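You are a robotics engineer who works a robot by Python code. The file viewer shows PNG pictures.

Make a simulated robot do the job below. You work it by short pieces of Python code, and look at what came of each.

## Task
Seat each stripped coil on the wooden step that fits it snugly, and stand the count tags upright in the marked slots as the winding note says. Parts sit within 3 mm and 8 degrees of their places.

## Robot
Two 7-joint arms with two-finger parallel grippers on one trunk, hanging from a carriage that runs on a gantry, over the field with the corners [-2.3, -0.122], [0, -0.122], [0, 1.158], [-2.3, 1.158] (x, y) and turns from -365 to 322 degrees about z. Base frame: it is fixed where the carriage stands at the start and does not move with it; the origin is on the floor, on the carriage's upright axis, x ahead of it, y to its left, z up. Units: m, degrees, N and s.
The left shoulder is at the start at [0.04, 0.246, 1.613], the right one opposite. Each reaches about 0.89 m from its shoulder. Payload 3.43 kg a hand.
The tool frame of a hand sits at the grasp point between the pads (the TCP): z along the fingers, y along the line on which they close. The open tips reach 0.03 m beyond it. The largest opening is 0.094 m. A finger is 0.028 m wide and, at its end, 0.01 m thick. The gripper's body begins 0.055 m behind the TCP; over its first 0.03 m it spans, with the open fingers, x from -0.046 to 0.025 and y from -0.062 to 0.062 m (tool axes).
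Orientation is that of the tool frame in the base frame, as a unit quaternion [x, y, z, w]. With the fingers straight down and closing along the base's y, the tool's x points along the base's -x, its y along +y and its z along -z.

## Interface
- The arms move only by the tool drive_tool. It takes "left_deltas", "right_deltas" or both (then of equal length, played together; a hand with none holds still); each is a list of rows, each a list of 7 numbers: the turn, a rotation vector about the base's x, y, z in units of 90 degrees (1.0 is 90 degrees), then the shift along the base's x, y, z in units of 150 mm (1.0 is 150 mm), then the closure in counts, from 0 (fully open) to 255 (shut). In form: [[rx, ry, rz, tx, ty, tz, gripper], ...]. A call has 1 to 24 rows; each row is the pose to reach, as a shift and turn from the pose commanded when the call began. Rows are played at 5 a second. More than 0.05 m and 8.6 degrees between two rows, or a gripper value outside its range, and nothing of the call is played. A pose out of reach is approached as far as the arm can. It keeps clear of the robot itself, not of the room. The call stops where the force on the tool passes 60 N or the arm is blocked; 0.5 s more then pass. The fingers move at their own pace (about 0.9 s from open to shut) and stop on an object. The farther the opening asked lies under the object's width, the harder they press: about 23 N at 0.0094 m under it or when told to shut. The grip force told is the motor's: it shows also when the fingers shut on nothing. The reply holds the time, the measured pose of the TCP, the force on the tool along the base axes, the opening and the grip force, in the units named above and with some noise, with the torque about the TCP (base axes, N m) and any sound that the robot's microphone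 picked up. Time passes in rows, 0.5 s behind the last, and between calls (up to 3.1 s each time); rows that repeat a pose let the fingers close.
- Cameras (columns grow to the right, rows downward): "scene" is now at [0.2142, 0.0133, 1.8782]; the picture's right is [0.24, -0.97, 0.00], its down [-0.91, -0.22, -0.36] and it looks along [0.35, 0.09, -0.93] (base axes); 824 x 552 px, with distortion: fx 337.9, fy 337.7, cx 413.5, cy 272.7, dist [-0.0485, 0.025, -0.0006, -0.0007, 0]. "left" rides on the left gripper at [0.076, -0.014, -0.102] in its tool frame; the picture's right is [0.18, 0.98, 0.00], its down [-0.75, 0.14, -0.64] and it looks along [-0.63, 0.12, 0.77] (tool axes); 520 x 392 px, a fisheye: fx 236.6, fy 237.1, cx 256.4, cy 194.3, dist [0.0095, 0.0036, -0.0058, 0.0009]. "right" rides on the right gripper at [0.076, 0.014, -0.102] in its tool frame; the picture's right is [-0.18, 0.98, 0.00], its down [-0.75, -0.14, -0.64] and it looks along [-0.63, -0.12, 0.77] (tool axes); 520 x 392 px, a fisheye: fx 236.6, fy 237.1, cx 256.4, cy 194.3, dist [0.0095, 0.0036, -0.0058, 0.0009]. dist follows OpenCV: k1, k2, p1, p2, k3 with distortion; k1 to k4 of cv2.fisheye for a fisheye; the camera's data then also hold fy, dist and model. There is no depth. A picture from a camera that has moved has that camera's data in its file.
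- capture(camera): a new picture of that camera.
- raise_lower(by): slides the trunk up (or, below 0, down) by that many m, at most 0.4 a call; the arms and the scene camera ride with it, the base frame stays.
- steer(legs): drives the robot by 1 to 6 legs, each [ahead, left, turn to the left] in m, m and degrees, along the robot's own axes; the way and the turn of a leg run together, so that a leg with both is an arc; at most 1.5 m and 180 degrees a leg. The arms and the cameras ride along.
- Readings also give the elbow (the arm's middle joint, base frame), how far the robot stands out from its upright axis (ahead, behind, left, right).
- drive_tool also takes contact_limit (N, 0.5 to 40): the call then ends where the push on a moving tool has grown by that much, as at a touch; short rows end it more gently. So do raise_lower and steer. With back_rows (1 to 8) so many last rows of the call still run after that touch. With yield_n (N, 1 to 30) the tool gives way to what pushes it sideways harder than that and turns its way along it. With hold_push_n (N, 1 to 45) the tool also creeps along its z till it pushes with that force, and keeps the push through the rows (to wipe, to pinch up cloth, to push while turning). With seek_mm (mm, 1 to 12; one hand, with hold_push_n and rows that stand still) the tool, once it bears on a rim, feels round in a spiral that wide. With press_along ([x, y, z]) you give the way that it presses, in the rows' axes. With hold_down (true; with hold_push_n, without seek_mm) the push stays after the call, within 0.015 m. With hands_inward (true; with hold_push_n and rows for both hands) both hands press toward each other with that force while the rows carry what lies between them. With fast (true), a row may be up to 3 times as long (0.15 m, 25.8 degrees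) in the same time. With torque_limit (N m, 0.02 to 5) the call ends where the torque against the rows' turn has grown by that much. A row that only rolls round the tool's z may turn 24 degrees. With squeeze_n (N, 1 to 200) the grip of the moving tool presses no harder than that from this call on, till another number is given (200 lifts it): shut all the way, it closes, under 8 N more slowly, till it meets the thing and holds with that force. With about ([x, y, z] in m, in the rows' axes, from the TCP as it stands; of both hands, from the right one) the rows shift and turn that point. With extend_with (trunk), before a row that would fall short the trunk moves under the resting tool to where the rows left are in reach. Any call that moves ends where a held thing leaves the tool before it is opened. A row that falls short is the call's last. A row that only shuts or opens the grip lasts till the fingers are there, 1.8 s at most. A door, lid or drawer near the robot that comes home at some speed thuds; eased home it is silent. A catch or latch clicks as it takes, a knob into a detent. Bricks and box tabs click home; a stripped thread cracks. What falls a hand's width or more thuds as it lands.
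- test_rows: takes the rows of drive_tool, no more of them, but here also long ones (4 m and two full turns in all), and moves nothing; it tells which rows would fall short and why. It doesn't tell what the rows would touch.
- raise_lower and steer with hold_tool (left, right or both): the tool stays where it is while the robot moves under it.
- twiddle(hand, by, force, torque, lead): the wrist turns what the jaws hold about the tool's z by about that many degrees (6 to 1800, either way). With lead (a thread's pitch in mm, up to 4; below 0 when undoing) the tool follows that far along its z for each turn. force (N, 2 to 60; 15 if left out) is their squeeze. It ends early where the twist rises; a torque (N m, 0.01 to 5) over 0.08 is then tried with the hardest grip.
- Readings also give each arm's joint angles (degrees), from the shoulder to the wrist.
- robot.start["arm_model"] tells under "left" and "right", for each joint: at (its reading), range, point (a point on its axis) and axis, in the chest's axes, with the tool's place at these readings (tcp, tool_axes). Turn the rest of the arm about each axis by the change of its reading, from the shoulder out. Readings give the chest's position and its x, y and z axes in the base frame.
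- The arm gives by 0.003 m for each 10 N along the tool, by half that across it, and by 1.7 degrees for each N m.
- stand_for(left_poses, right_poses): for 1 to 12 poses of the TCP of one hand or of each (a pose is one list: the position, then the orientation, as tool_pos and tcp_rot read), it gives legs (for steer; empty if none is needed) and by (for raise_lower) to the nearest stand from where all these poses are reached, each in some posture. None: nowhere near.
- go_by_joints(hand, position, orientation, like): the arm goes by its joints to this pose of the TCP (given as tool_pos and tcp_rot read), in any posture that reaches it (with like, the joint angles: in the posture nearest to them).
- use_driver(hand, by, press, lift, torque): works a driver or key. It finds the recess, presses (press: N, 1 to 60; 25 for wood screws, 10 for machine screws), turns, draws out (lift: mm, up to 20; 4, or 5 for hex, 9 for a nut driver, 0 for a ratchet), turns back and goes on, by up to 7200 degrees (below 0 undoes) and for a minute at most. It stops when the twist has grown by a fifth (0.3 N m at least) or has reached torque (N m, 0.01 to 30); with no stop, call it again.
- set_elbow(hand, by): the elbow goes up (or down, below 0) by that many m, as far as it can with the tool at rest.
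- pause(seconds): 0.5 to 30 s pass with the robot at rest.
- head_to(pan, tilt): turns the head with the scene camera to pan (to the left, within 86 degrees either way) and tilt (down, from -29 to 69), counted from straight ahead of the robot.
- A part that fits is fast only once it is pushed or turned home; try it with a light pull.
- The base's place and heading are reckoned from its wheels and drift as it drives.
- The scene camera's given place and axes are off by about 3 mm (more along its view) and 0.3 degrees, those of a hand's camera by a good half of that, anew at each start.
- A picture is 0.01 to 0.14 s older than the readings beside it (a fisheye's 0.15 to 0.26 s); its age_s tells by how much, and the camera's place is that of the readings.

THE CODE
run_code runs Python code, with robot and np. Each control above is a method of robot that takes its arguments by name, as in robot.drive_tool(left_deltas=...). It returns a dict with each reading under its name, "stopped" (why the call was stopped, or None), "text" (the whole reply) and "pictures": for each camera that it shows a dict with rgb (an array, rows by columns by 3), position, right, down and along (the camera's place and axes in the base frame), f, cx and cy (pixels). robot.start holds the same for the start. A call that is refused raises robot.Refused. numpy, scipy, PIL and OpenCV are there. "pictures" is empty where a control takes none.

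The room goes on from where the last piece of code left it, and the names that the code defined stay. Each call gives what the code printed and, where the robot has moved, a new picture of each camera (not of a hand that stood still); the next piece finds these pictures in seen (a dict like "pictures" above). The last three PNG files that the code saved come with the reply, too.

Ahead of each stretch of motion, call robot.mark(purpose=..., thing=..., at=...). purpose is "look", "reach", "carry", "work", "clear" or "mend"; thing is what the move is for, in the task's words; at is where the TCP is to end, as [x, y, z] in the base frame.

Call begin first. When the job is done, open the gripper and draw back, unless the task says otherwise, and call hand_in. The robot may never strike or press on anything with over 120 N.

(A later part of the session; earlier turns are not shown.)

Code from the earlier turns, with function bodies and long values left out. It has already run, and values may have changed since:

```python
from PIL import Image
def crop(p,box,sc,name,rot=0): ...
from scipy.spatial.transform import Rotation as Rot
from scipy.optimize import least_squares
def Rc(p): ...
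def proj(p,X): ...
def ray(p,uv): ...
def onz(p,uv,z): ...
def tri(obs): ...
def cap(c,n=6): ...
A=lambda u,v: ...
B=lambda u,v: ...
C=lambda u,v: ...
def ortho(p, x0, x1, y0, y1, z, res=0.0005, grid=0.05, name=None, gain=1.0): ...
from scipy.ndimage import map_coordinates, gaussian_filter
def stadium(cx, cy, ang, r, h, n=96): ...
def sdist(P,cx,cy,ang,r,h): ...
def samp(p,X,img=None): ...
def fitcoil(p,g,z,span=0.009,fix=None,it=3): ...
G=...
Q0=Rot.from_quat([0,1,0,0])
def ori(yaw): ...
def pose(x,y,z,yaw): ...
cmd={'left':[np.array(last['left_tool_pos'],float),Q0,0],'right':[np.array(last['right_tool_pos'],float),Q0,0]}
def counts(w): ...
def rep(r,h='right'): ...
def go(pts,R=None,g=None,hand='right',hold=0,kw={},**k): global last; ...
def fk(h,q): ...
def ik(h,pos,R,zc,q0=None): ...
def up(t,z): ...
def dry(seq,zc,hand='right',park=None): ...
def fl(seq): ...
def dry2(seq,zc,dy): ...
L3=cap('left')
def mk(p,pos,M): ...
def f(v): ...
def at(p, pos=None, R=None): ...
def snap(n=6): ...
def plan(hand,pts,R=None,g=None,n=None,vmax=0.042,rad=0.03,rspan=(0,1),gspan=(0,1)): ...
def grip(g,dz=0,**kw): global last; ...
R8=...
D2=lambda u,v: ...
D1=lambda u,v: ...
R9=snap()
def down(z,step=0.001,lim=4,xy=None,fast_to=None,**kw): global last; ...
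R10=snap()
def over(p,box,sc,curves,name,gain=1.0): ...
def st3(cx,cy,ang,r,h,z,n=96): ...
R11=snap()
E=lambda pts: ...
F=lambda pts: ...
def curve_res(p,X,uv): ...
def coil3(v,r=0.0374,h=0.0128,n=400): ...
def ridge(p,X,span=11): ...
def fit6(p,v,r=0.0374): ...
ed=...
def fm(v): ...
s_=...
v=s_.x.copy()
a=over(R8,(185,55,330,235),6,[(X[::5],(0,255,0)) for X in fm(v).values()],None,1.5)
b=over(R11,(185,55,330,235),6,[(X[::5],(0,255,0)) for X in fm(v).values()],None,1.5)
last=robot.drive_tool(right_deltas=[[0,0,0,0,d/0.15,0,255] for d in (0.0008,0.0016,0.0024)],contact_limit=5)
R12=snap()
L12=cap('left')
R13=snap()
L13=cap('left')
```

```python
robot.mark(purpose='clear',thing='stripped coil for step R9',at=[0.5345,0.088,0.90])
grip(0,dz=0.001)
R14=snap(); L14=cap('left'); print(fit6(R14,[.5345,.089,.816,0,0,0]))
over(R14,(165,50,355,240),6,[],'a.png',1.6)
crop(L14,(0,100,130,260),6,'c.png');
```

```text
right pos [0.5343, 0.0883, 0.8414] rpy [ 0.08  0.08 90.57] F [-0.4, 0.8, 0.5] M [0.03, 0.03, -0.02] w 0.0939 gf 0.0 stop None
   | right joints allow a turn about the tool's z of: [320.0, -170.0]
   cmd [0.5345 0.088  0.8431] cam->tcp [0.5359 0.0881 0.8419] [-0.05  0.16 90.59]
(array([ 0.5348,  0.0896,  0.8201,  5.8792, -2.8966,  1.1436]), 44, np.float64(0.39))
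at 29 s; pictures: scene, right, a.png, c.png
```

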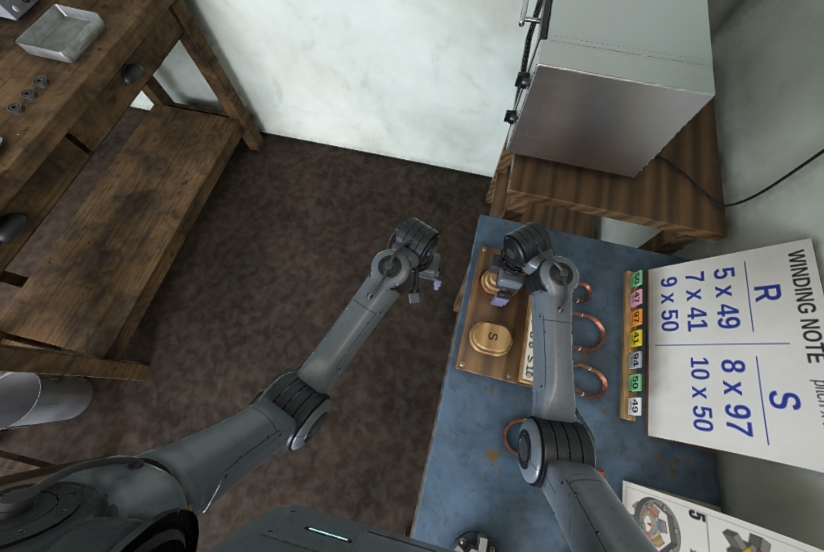

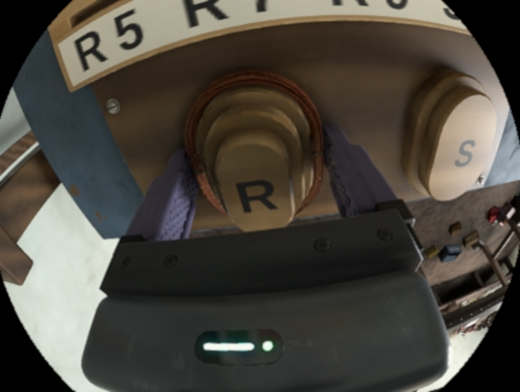

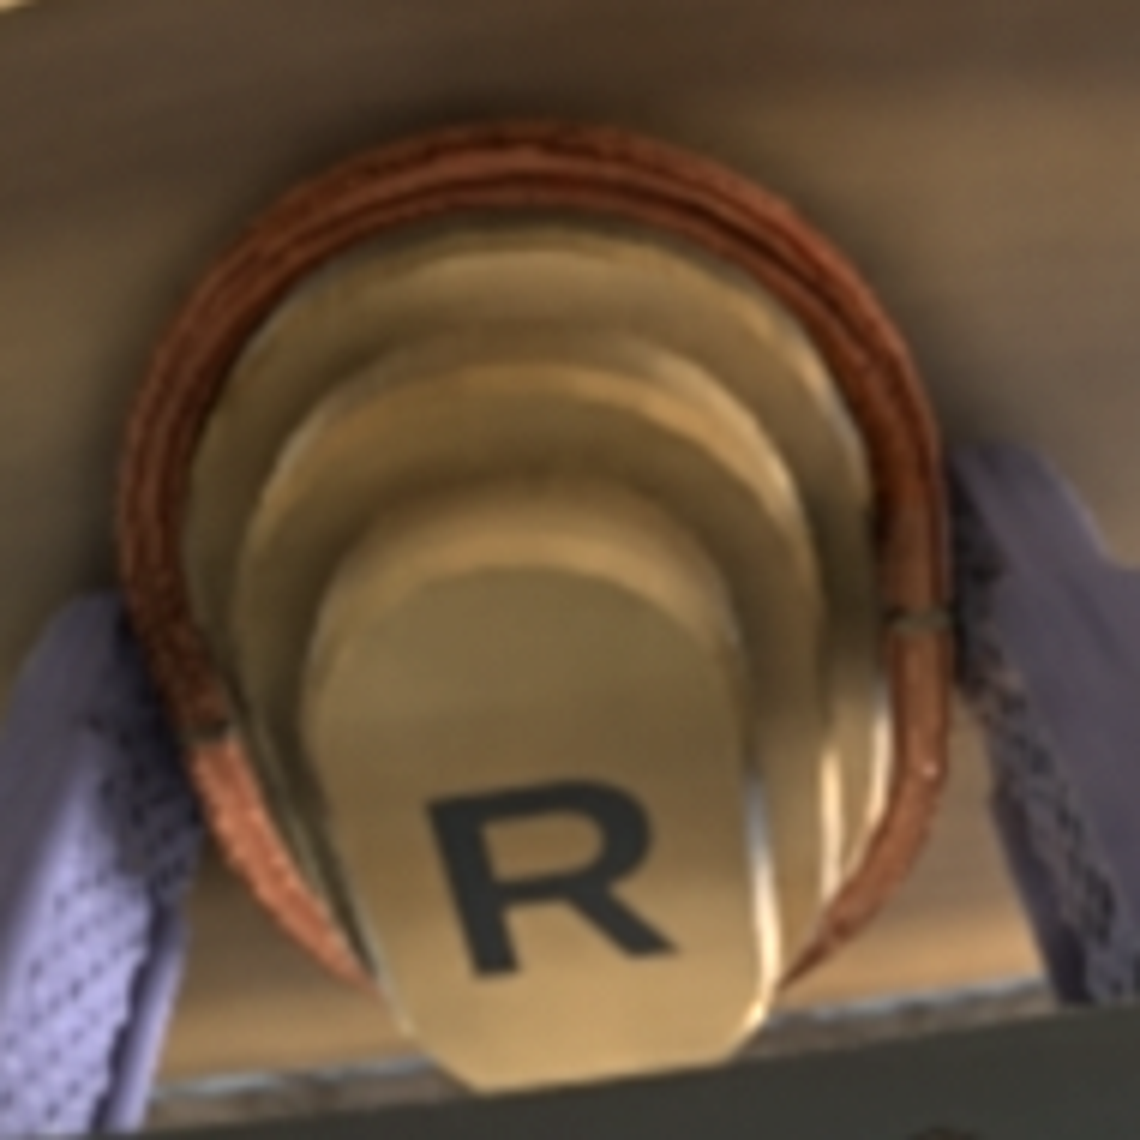

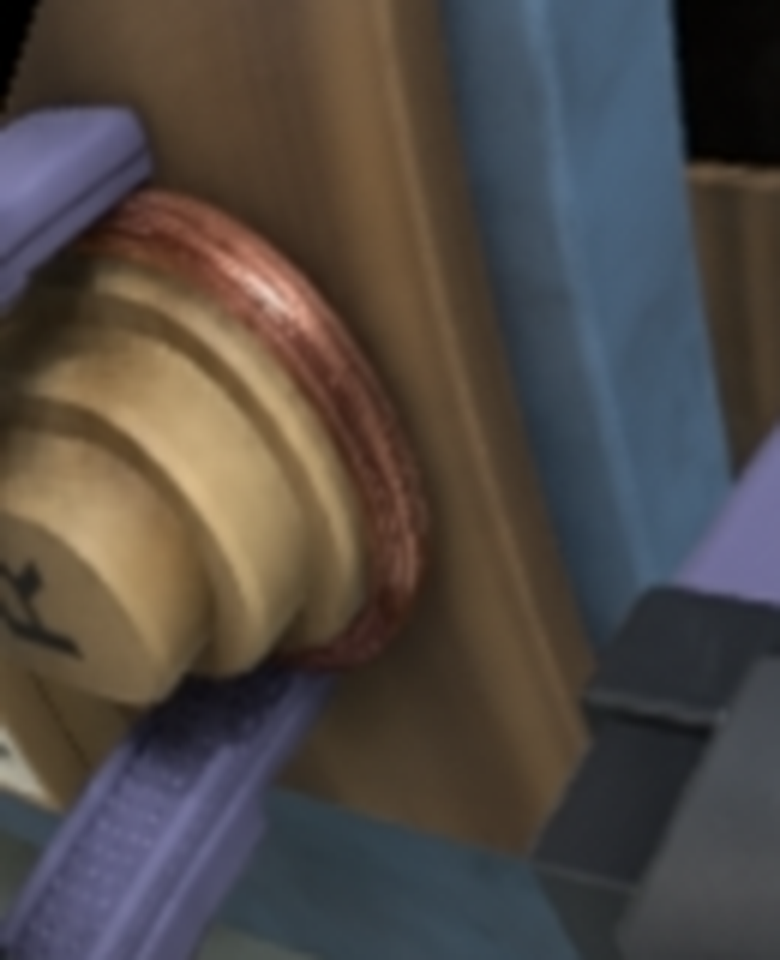

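```python
def ortho(p,x0,x1,y0,y1,z,res=0.0005,grid=0.05,name=None,gain=1.0,_o=ortho): return _o(p,x0,x1,y0,y1,z,res,grid,name,float(gain))
def tgo(way,R=None,g=None,**k):
    kk={a:b for a,b in k.items() if a not in('kw','hold')}
    t=robot.test_rows(right_deltas=plan('right',way,R,g,**kk)[0])['text']
    if 'every row' not in t: raise RuntimeError(t)
    go(way,R,g,**k); print('   q',last['right_joint angles'],'chest z',last['chest position'][2]); return snap()
cmd['right'][0][2]=0.8424
robot.mark(purpose='reach',thing='stripped coil for step R7',at=[0.353,-0.1435,0.830])
R15=tgo([(0.5345,0.088,0.898),(0.353,-0.1435,0.885),(0.353,-0.1435,0.852)],ori(79.5),counts(0.082),rspan=(0.2,0.9),gspan=(0.25,0.7),rad=0.025)
print(fitcoil(R15,G['R7'],0.8035))
L15=cap('left'); S15=cap('scene')
crop(L15,(0,100,130,260),6,'c.png');
ortho(S15,0.3,0.65,-0.06,0.17,0.815,res=0.00035,name='a.png');
```

```text
right pos [0.355, -0.1426, 0.852] rpy [-0.18  0.15 79.77] F [-0.2, -0.8, -0.6] M [0.0, -0.02, -0.02] w 0.0824 gf 0.0 stop None
   | right joints allow a turn about the tool's z of: [310.0, -20.0]
   q [-4.6, -11.4, 32.0, 111.8, -32.1, -103.6, -81.3] chest z 1.333
   cmd [ 0.353  -0.1435  0.852 ] cam->tcp [ 0.3529 -0.1435  0.8506] [-0.24  0.28 79.8 ]
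(array([  0.3534,  -0.1415, -11.2746,   0.0301,   0.0128]), 89, 0.0084, 0.00018)
at 33 s; pictures: scene, right, c.png, a.png
```

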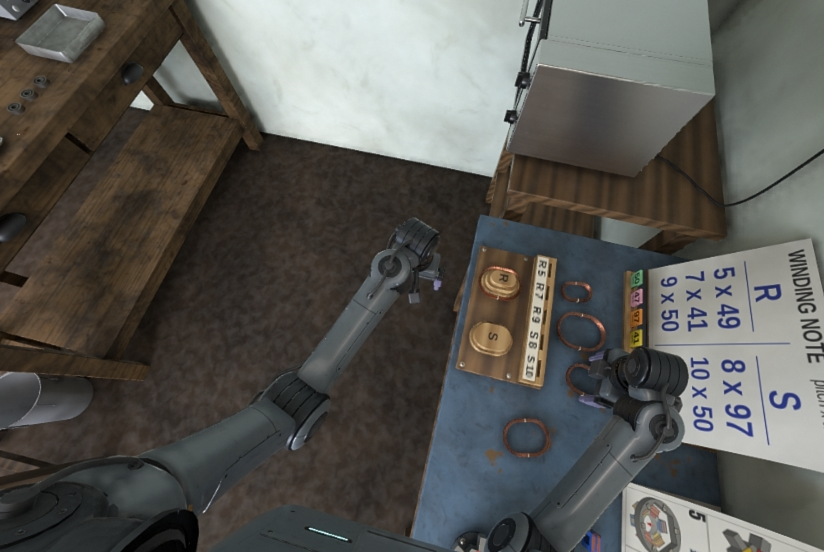

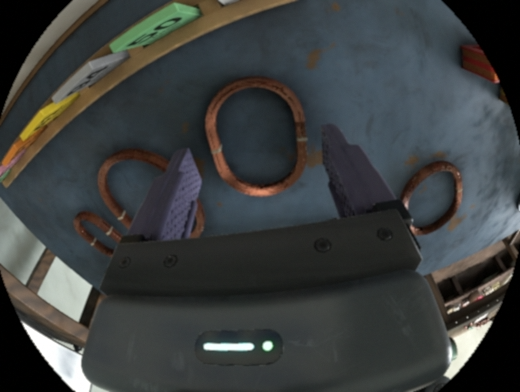

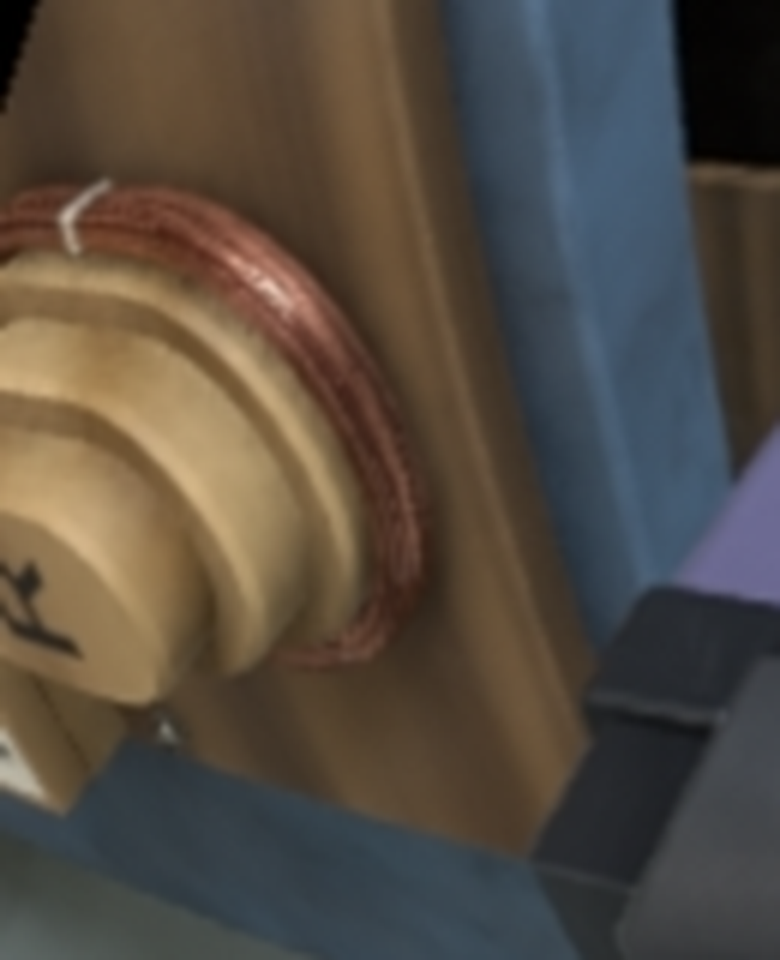

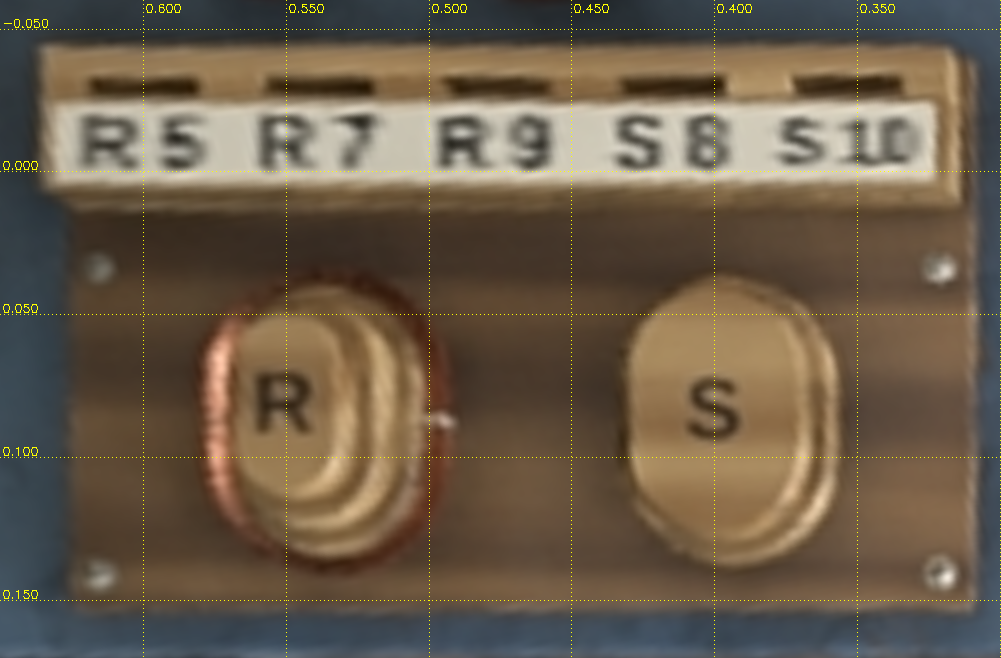

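```python
def inhand(p,g,z=0.8035):
    f=fitcoil(p,g,z); print('   coil',f)
    pos,R,_=cmd['right']; yaw=(R*Q0.inv()).as_euler('xyz',degrees=True)[2]
    off=Rot.from_euler('z',90-yaw,degrees=True).apply(np.r_[f[0][:2]-pos[:2],0]); print('   offset',off,'yaw',f[0][2]+90-yaw); return off
go([(0.3534,-0.1417,0.8305)],ori(78.9))
grip(255,squeeze_n=16)
R16=snap(); off=inhand(R16,G['R7'])
assert 0.063<last['right_width']<0.071
robot.mark(purpose='carry',thing='stripped coil for step R7',at=[0.5346,0.089,0.856])
tx,ty=0.5346,0.0892-off[1]
R17=tgo([(0.3534,-0.1417,0.890),(tx,ty,0.905),(tx,ty,0.874)],ori(89.9),rspan=(0.15,0.85),rad=0.02)
print(fit6(R17,[tx,ty,0.874-.026,0,0,0],r=0.030))
L17=cap('left')
def former(cx,cy,r,n,z0=0.812,H=0.014,c=0.0018):
    o=[]
    for i in range(n):
        o.append((st3(cx,cy,0,r-.0075*i,.0128,z0+H*(i+1)-c,70),(0,255,0))); o.append((st3(cx,cy,0,r-.0075*i-c,.0128,z0+H*(i+1),70),(0,255,255)))
    return o
over(R17,(180,60,340,225),7,former(.5346,.0892,.0326,3),'a.png',1.5)
ortho(R17,0.49,0.58,0.035,0.145,0.854,res=0.00012,grid=0.01,gain=1.5,name='b.png');
```

```text
right pos [0.3527, -0.1422, 0.8308] rpy [-0.18  0.15 79.13] F [-0.6, -0.2, 0.4] M [0.04, 0.0, -0.03] w 0.0824 gf 0.1 stop None
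   | right joints allow a turn about the tool's z of: [310.0, -50.0]
right pos [0.3532, -0.1422, 0.8305] rpy [-0.25  0.06 78.72] F [0.9, -0.7, -0.3] M [0.01, -0.05, -0.02] w 0.0671 gf 12.9 stop None
   | left_mean force: [-0.15, -0.18, 0.09]
   | right_mean force: [0.19, -0.12, 0.11]
   | right joints allow a turn about the tool's z of: [310.0, -50.0]
   cmd [ 0.3534 -0.1417  0.8305] cam->tcp [ 0.354  -0.1414  0.8308] [-0.17  0.15 78.66]
   coil (array([  0.354 ,  -0.1409, -11.3027,   0.0297,   0.0132]), 67, 0.0078, 0.00011)
   offset [0.0004 0.0009 0.    ] yaw -0.20269946881144563
right pos [0.5353, 0.0883, 0.8759] rpy [-0.16  0.16 89.68] F [-0.7, 0.2, -0.7] M [0.0, 0.0, -0.01] w 0.067 gf 13.8 stop None
   | right joints allow a turn about the tool's z of: [310.0, -160.0]
   q [20.6, -6.9, -5.7, 79.0, -24.2, -101.1, -57.8] chest z 1.333
   cmd [0.5346 0.0883 0.874 ] cam->tcp [0.5358 0.0902 0.8743] [-0.24  0.08 89.69]
(array([ 0.535 ,  0.0888,  0.8457,  2.2773, -0.8374, -0.5486]), 59, np.float64(0.8))
at 39 s; pictures: scene, right, a.png, b.png
```

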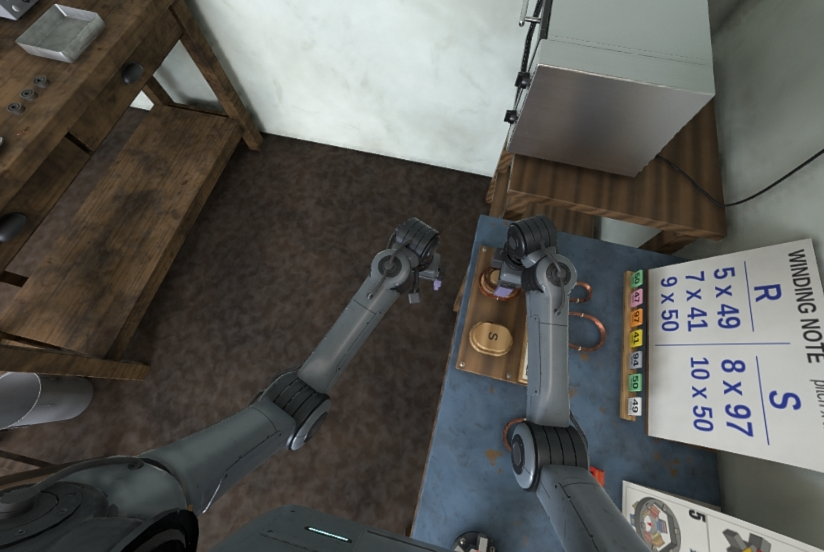

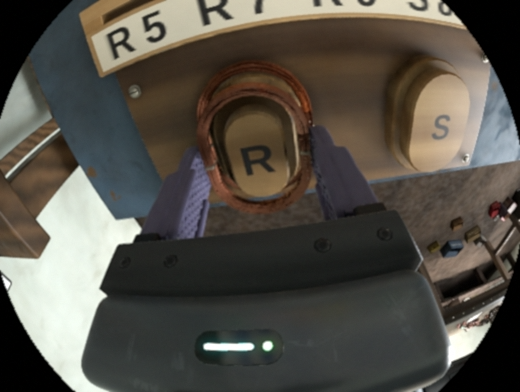

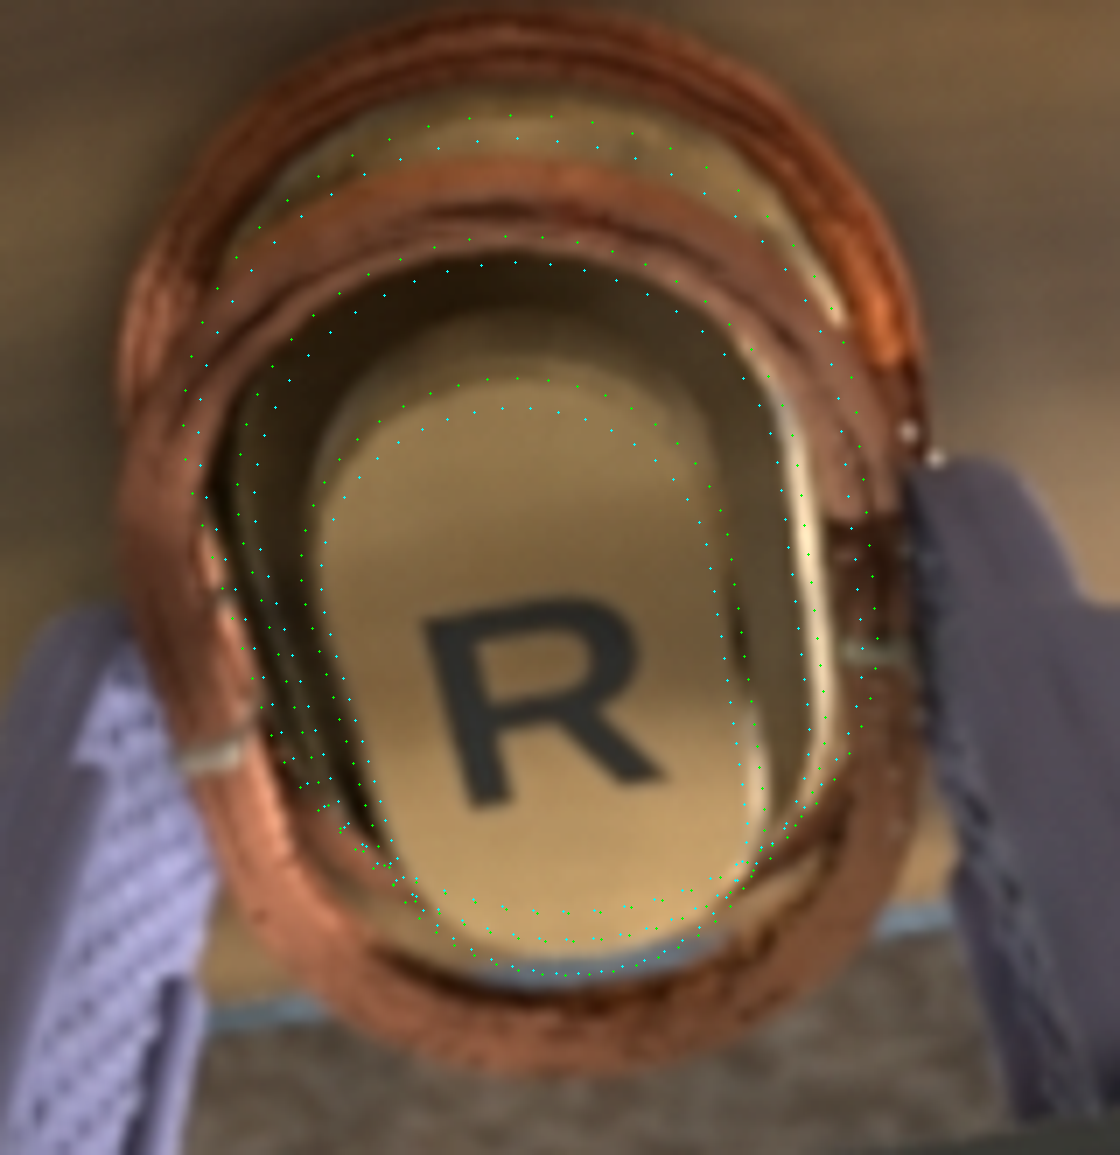

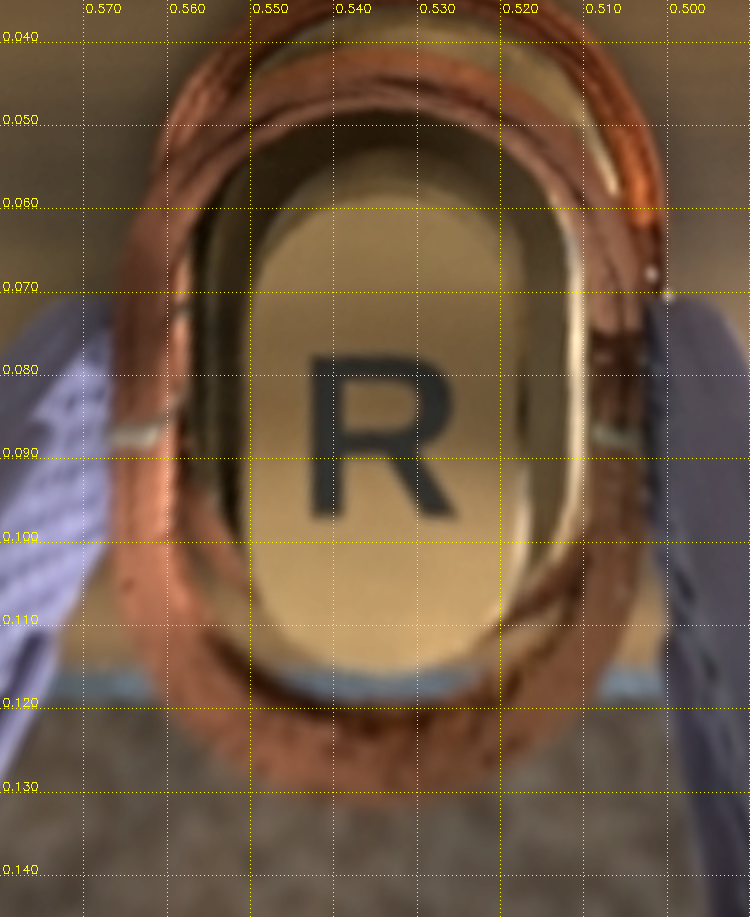

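```python
from scipy import ndimage as ndi
def letter(p,cx,cy,z,hw=0.0125):
    for _ in range(2):
        xs=np.arange(cx-hw,cx+hw,1e-4); ys=np.arange(cy-0.015,cy+0.015,1e-4); X,Y=np.meshgrid(xs,ys)
        c=samp(p,np.stack([X,Y,np.full_like(X,z)],-1))[...,0]
        bg=ndi.grey_closing(c,size=(70,70)); d=(bg-c)/np.maximum(bg-np.percentile(c,3),1); m=d>0.5*np.percentile(d,90)
        l,n=ndi.label(m); m=l==(np.argmax(np.bincount(l.ravel())[1:])+1)
        cx,cy=(X[m].min()+X[m].max())/2,(Y[m].min()+Y[m].max())/2
    return np.array([cx,cy,np.ptp(X[m]),np.ptp(Y[m]),X[m].mean(),Y[m].mean()])
for n,p in (('R8',R8),('R9',R9),('R10',R10),('R11',R11),('R12',R12),('R13',R13),('R13z',at(R13,np.array([.5345,.088,.8412]),ori(90.3))),('R17',R17)): print(n,letter(p,.5345,.088,.854),letter(p,.396,.089,.840))
```

```text
R8 [0.5349 0.0882 0.017  0.0196 0.5356 0.0873] [0.3979 0.0886 0.017  0.0203 0.3979 0.0888]
R9 [0.5348 0.0879 0.0168 0.0194 0.5356 0.087 ] [0.3991 0.0884 0.017  0.0202 0.3991 0.0886]
R10 [0.5342 0.0874 0.017  0.0193 0.5349 0.0866] [0.3987 0.0876 0.0168 0.0202 0.3986 0.0878]
R11 [0.534  0.087  0.0169 0.0194 0.5347 0.0861] [0.3983 0.0874 0.017  0.0204 0.3982 0.0877]
R12 [0.5344 0.0887 0.0169 0.0194 0.5351 0.0878] [0.399  0.0892 0.0168 0.0202 0.3989 0.0894]
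R13 [0.5346 0.0881 0.0171 0.0195 0.5353 0.0872] [0.398  0.0886 0.0172 0.0204 0.3979 0.0889]
R13z [0.5344 0.0874 0.017  0.0193 0.5352 0.0865] [0.399  0.088  0.017  0.0203 0.399  0.0882]
R17 [0.5342 0.0873 0.017  0.0194 0.5349 0.0863] [0.3974 0.087  0.0171 0.0204 0.3974 0.0872]
at 39 s; pictures: none, as the robot has not moved
```

```python
down(0.852,lim=7,xy=(0.5340,0.0876),step=0.0014)
R18=snap(); L18=cap('left'); print(letter(R18,.5345,.088,.854))
over(R18,(165,50,355,240),5,[],'a.png',1.5)
crop(L18,(0,100,130,260),6,'c.png');
```

```text
rows z [0.8726 0.8712 0.8699 0.8685 0.8671 0.8658 0.8644 0.863  0.8616 0.8602 0.8589 0.8575 0.8561 0.8548 0.8534 0.852 ]
right pos [0.5349, 0.0881, 0.8574] rpy [-0.24  0.08 89.68] F [0.5, 2.0, -0.5] M [0.02, 0.0, 0.02] w 0.067 gf 14.2 stop stopped in row 16 (right hand): the force on the tool changed by as much as was asked; the commanded pose now lies on the row's line, as far along as the tool got
   | right joints allow a turn about the tool's z of: [310.0, -160.0]
   | stopped in row 16 (right hand): the force on the tool changed by as much as was asked; the commanded pose now lies on the row's line, as far along as the tool got
   cmd [0.534  0.0876 0.8569] cam->tcp [0.5349 0.0883 0.8558] [-0.19  0.08 89.78]
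[0.5348 0.0879 0.0172 0.0196 0.5355 0.0869]
at 43 s; pictures: scene, right, a.png, c.png
```

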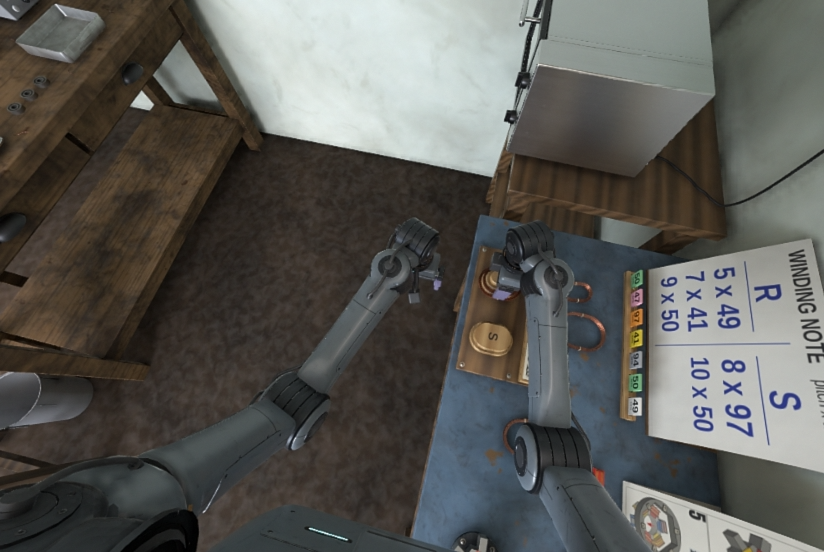

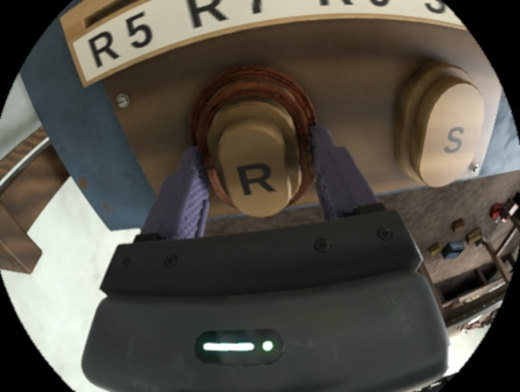

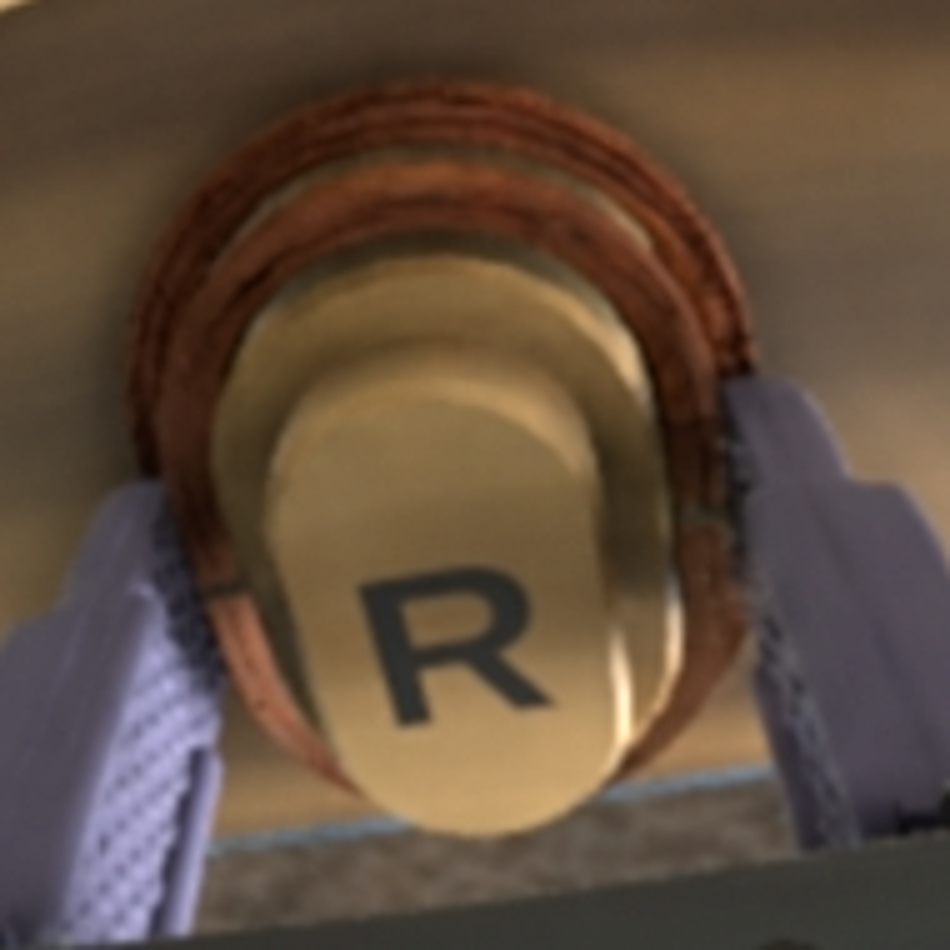

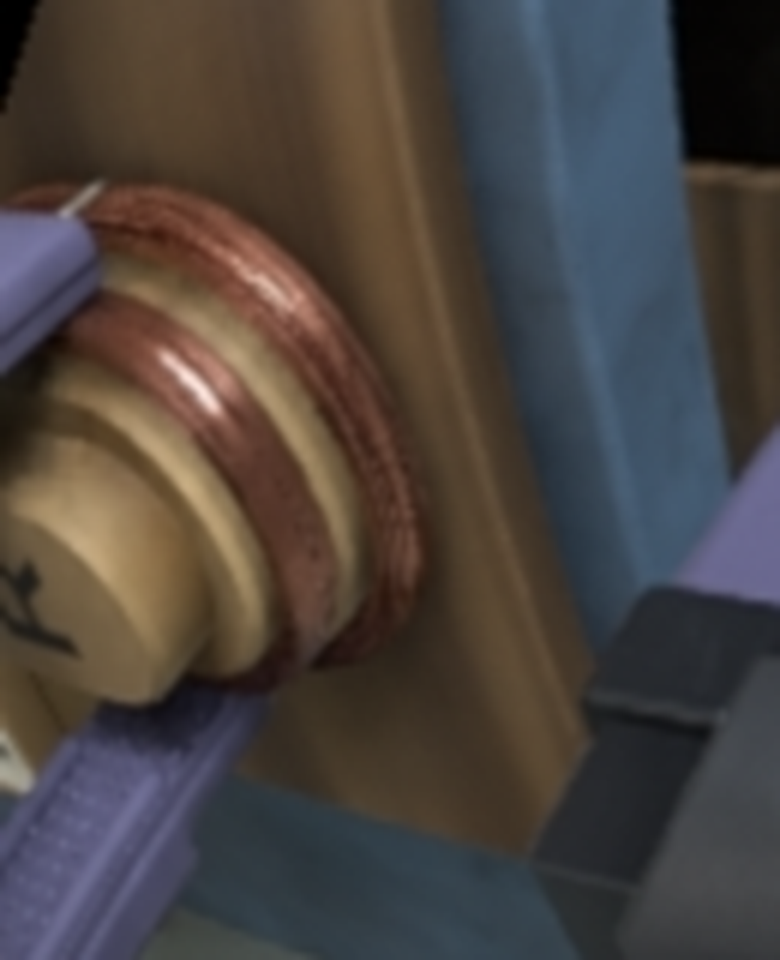

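```python
cmd['right'][0]=np.array([0.5338,0.0882,0.8565])
robot.mark(purpose='clear',thing='stripped coil for step R7',at=[0.534,0.088,0.895])
grip(counts(0.078))
robot.mark(purpose='reach',thing='stripped coil for step R5',at=[0.5635,-0.1028,0.830])
R19=tgo([(0.5338,0.0882,0.898),(0.5635,-0.1028,0.888),(0.5635,-0.1028,0.850)],ori(101.2),counts(0.067),rspan=(0.25,0.9),gspan=(0.35,0.6),rad=0.022)
print(fitcoil(R19,G['R5'],0.8035)); print(fitcoil(R19,G['S10'],0.8035,fix=(0.0412,0.0128)))
L19=cap('left')
crop(L19,(0,100,130,260),6,'c.png');
```

```text
right pos [0.5349, 0.0881, 0.8573] rpy [-0.24  0.08 89.68] F [-0.3, 0.0, -1.2] M [0.0, -0.03, 0.0] w 0.0781 gf 0.1 stop None
   | left_mean force: [0.04, 0.1, -0.02]
   | right_mean force: [0.33, 0.32, 0.04]
   | right joints allow a turn about the tool's z of: [310.0, -160.0]
right pos [0.5651, -0.1028, 0.8507] rpy [  0.07  -0.09 101.36] F [-0.1, -0.1, -0.2] M [0.01, 0.02, -0.02] w 0.067 gf 0.0 stop None
   | right joints allow a turn about the tool's z of: [360.0, -140.0]
   q [25.9, 3.4, 14.2, 68.5, -34.0, -95.6, -81.4] chest z 1.333
   cmd [ 0.5635 -0.1028  0.85  ] cam->tcp [ 0.5657 -0.1031  0.8502] [  0.11  -0.04 101.4 ]
(array([ 0.5626, -0.1017, 10.8964,  0.0221,  0.0127]), 96, 0.0086, 0.00014)
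(array([ 0.4663, -0.1201,  1.5253,  0.0412,  0.0128]), 45, 0.0082, 0.00063)
at 46 s; pictures: scene, right, c.png
```

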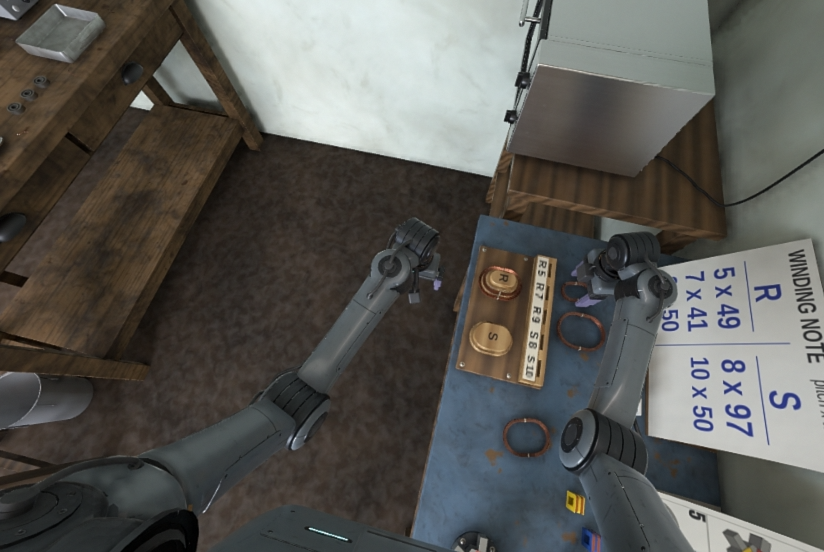

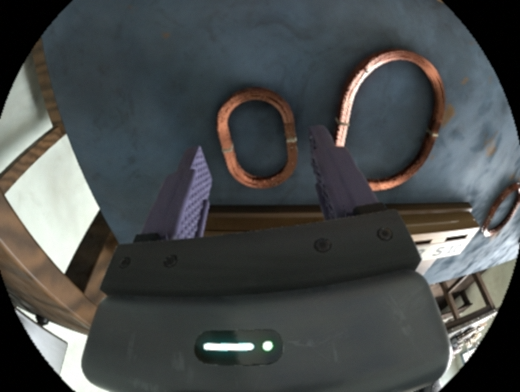

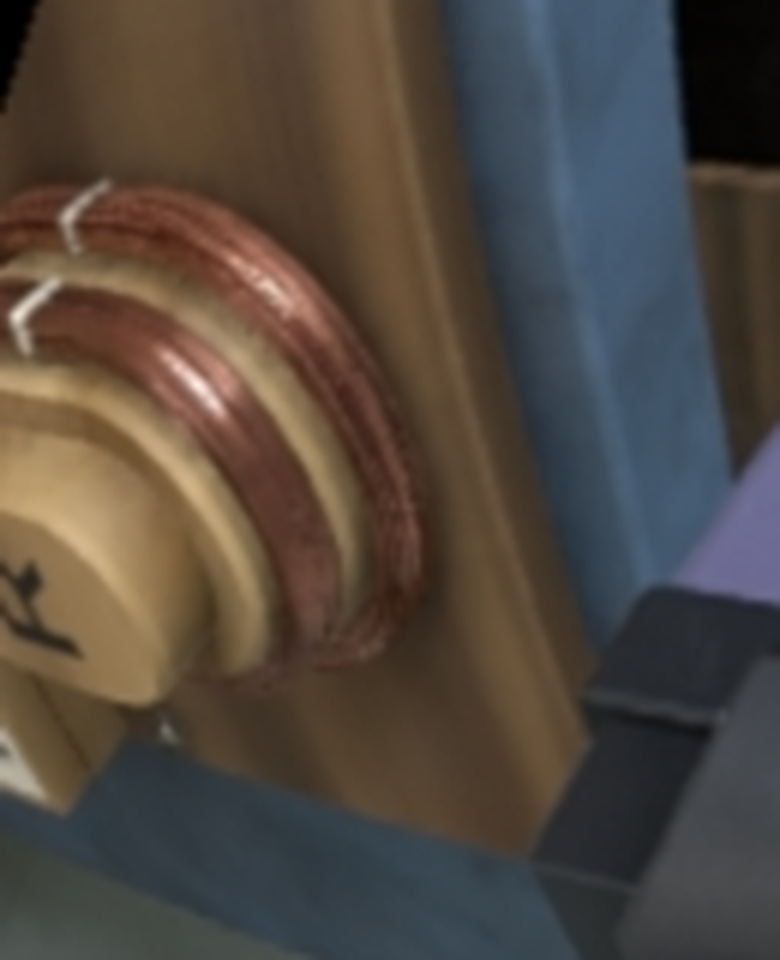

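```python
go([(0.5626,-0.1018,0.8300)],ori(100.9))
grip(255,squeeze_n=16)
R20=snap(); off=inhand(R20,G['R5'])
assert 0.048<last['right_width']<0.056
robot.mark(purpose='carry',thing='stripped coil for step R5',at=[0.5346,0.089,0.870])
tx,ty=0.5340,0.0892-off[1]
R21=tgo([(0.5626,-0.1018,0.900),(tx,ty,0.908),(tx,ty,0.889)],ori(89.9),rspan=(0.2,0.85),rad=0.02)
print(fit6(R21,[tx,ty,0.889-.026,0,0,0],r=0.0225)); print(letter(R21,.5345,.088,.854))
over(R21,(180,60,340,225),7,former(.5346,.0892,.0326,3),'a.png',1.5);
```

```text
right pos [0.5645, -0.1022, 0.8302] rpy [  0.31  -0.19 100.71] F [0.3, 0.9, -0.4] M [-0.01, 0.0, 0.02] w 0.067 gf 0.0 stop None
   | right joints allow a turn about the tool's z of: [360.0, -160.0]
right pos [0.5646, -0.1023, 0.8303] rpy [  0.15  -0.18 100.71] F [0.1, 0.1, -0.3] M [-0.02, -0.01, -0.03] w 0.0507 gf 13.9 stop None
   | left_mean force: [0.09, -0.08, 0.05]
   | right_mean force: [0.06, 0.0, -0.06]
   | right joints allow a turn about the tool's z of: [360.0, -160.0]
   cmd [ 0.5626 -0.1018  0.83  ] cam->tcp [ 0.5632 -0.1016  0.8296] [  0.23  -0.14 100.82]
   coil (array([ 0.5635, -0.1018, 10.1416,  0.0222,  0.0127]), 61, 0.0088, 0.00016)
   offset [ 0.0009 -0.0002  0.    ] yaw -0.7583818320612039
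right pos [0.5347, 0.0895, 0.8897] rpy [ 0.08 -0.08 89.84] F [-0.1, 0.5, -0.5] M [0.04, 0.01, 0.0] w 0.0507 gf 13.0 stop None
   | right joints allow a turn about the tool's z of: [310.0, -150.0]
   q [20.9, -8.2, -3.8, 80.7, -26.6, -103.6, -57.0] chest z 1.333
   cmd [0.534  0.0894 0.889 ] cam->tcp [0.536  0.0899 0.8884] [-0.01 -0.17 89.93]
(array([ 0.5347,  0.0898,  0.8589,  1.7501, -3.9602, -1.1597]), 65, np.float64(0.76))
[0.5341 0.0873 0.0169 0.0192 0.5348 0.0864]
at 53 s; pictures: scene, right, a.png
```

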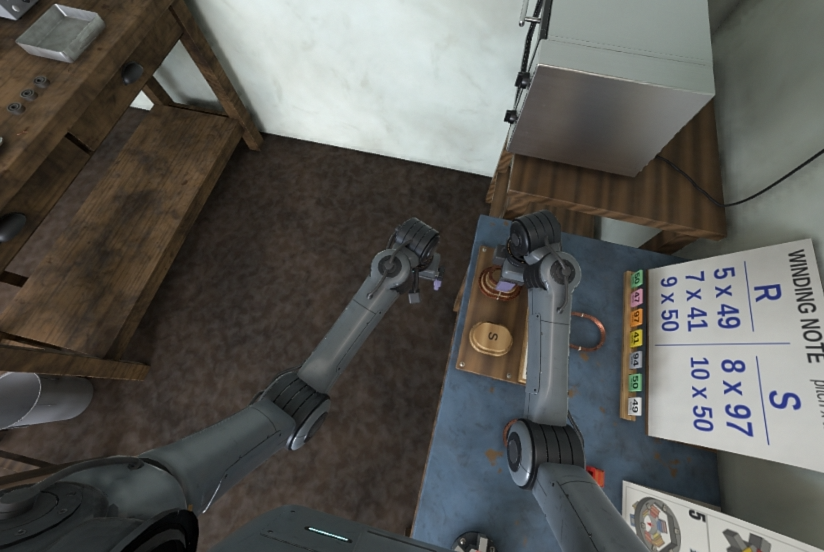

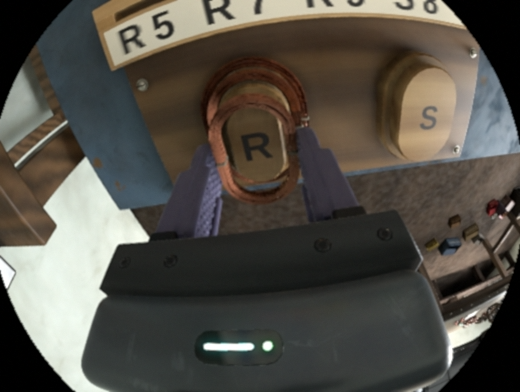

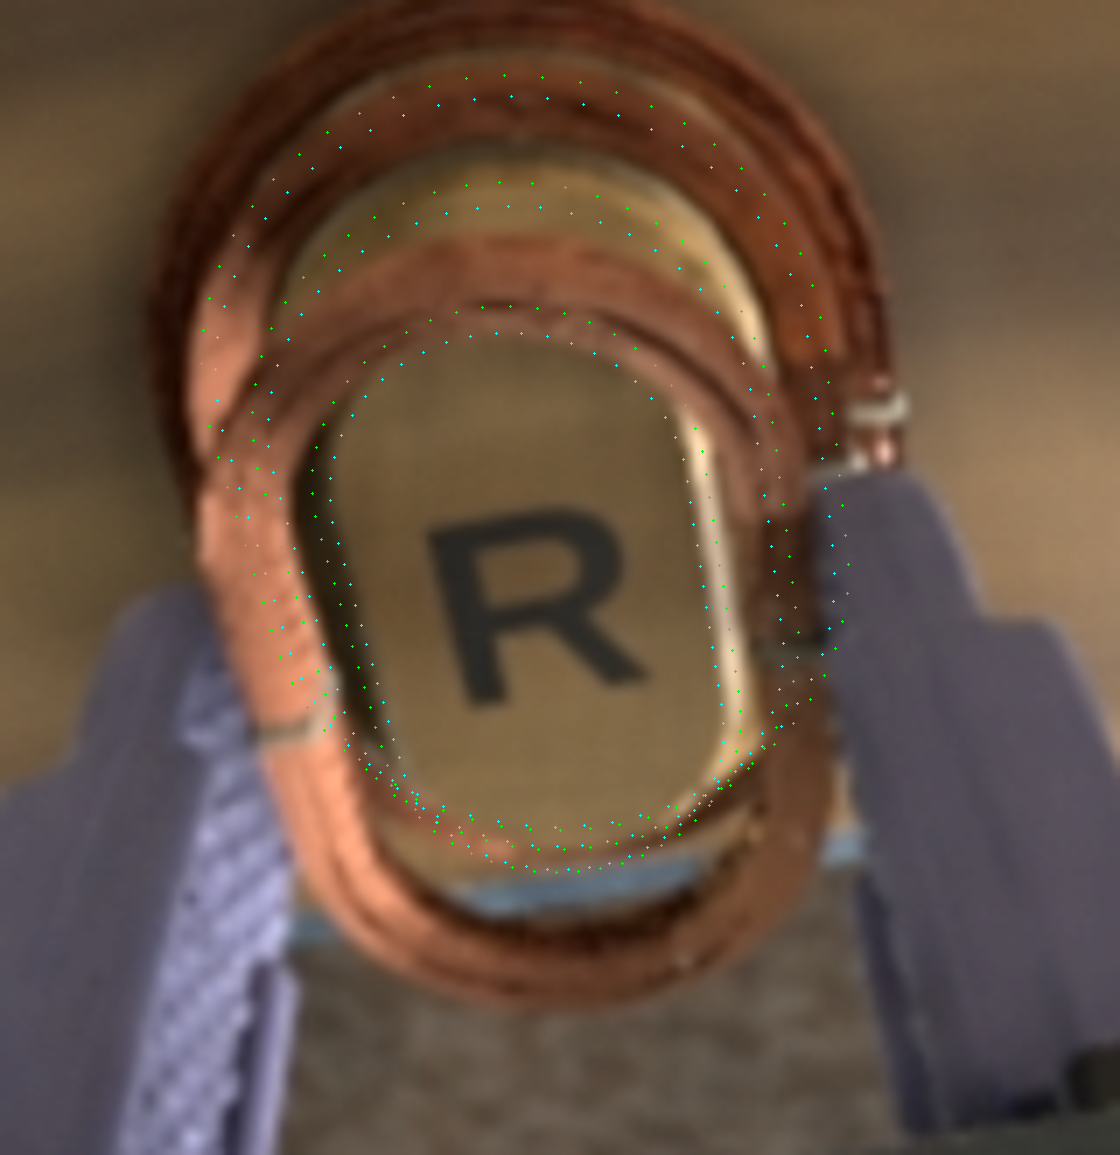

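```python
down(0.866,lim=7,xy=(0.5335,0.0884),step=0.0014)
R22=snap(); L22=cap('left'); print(letter(R22,.5345,.088,.854))
over(R22,(165,50,355,240),5,[],'a.png',1.5)
crop(L22,(0,100,130,260),6,'c.png');
```

```text
rows z [0.8876 0.8863 0.8849 0.8836 0.8822 0.8809 0.8795 0.8782 0.8768 0.8755 0.8741 0.8728 0.8714 0.8701 0.8687 0.8674 0.866 ]
right pos [0.5343, 0.0903, 0.8695] rpy [ 0.   -0.16 90.  ] F [0.8, 2.0, -0.2] M [0.02, 0.0, -0.01] w 0.0507 gf 13.6 stop stopped in row 17 (right hand): the force on the tool changed by as much as was asked; the commanded pose now lies on the row's line, as far along as the tool got
   | right joints allow a turn about the tool's z of: [310.0, -160.0]
   | stopped in row 17 (right hand): the force on the tool changed by as much as was asked; the commanded pose now lies on the row's line, as far along as the tool got
   cmd [0.5335 0.0884 0.8694] cam->tcp [0.5355 0.0899 0.8691] [-0.18 -0.18 90.  ]
[0.5341 0.0868 0.017  0.0194 0.5348 0.0858]
at 57 s; pictures: scene, right, a.png, c.png
```

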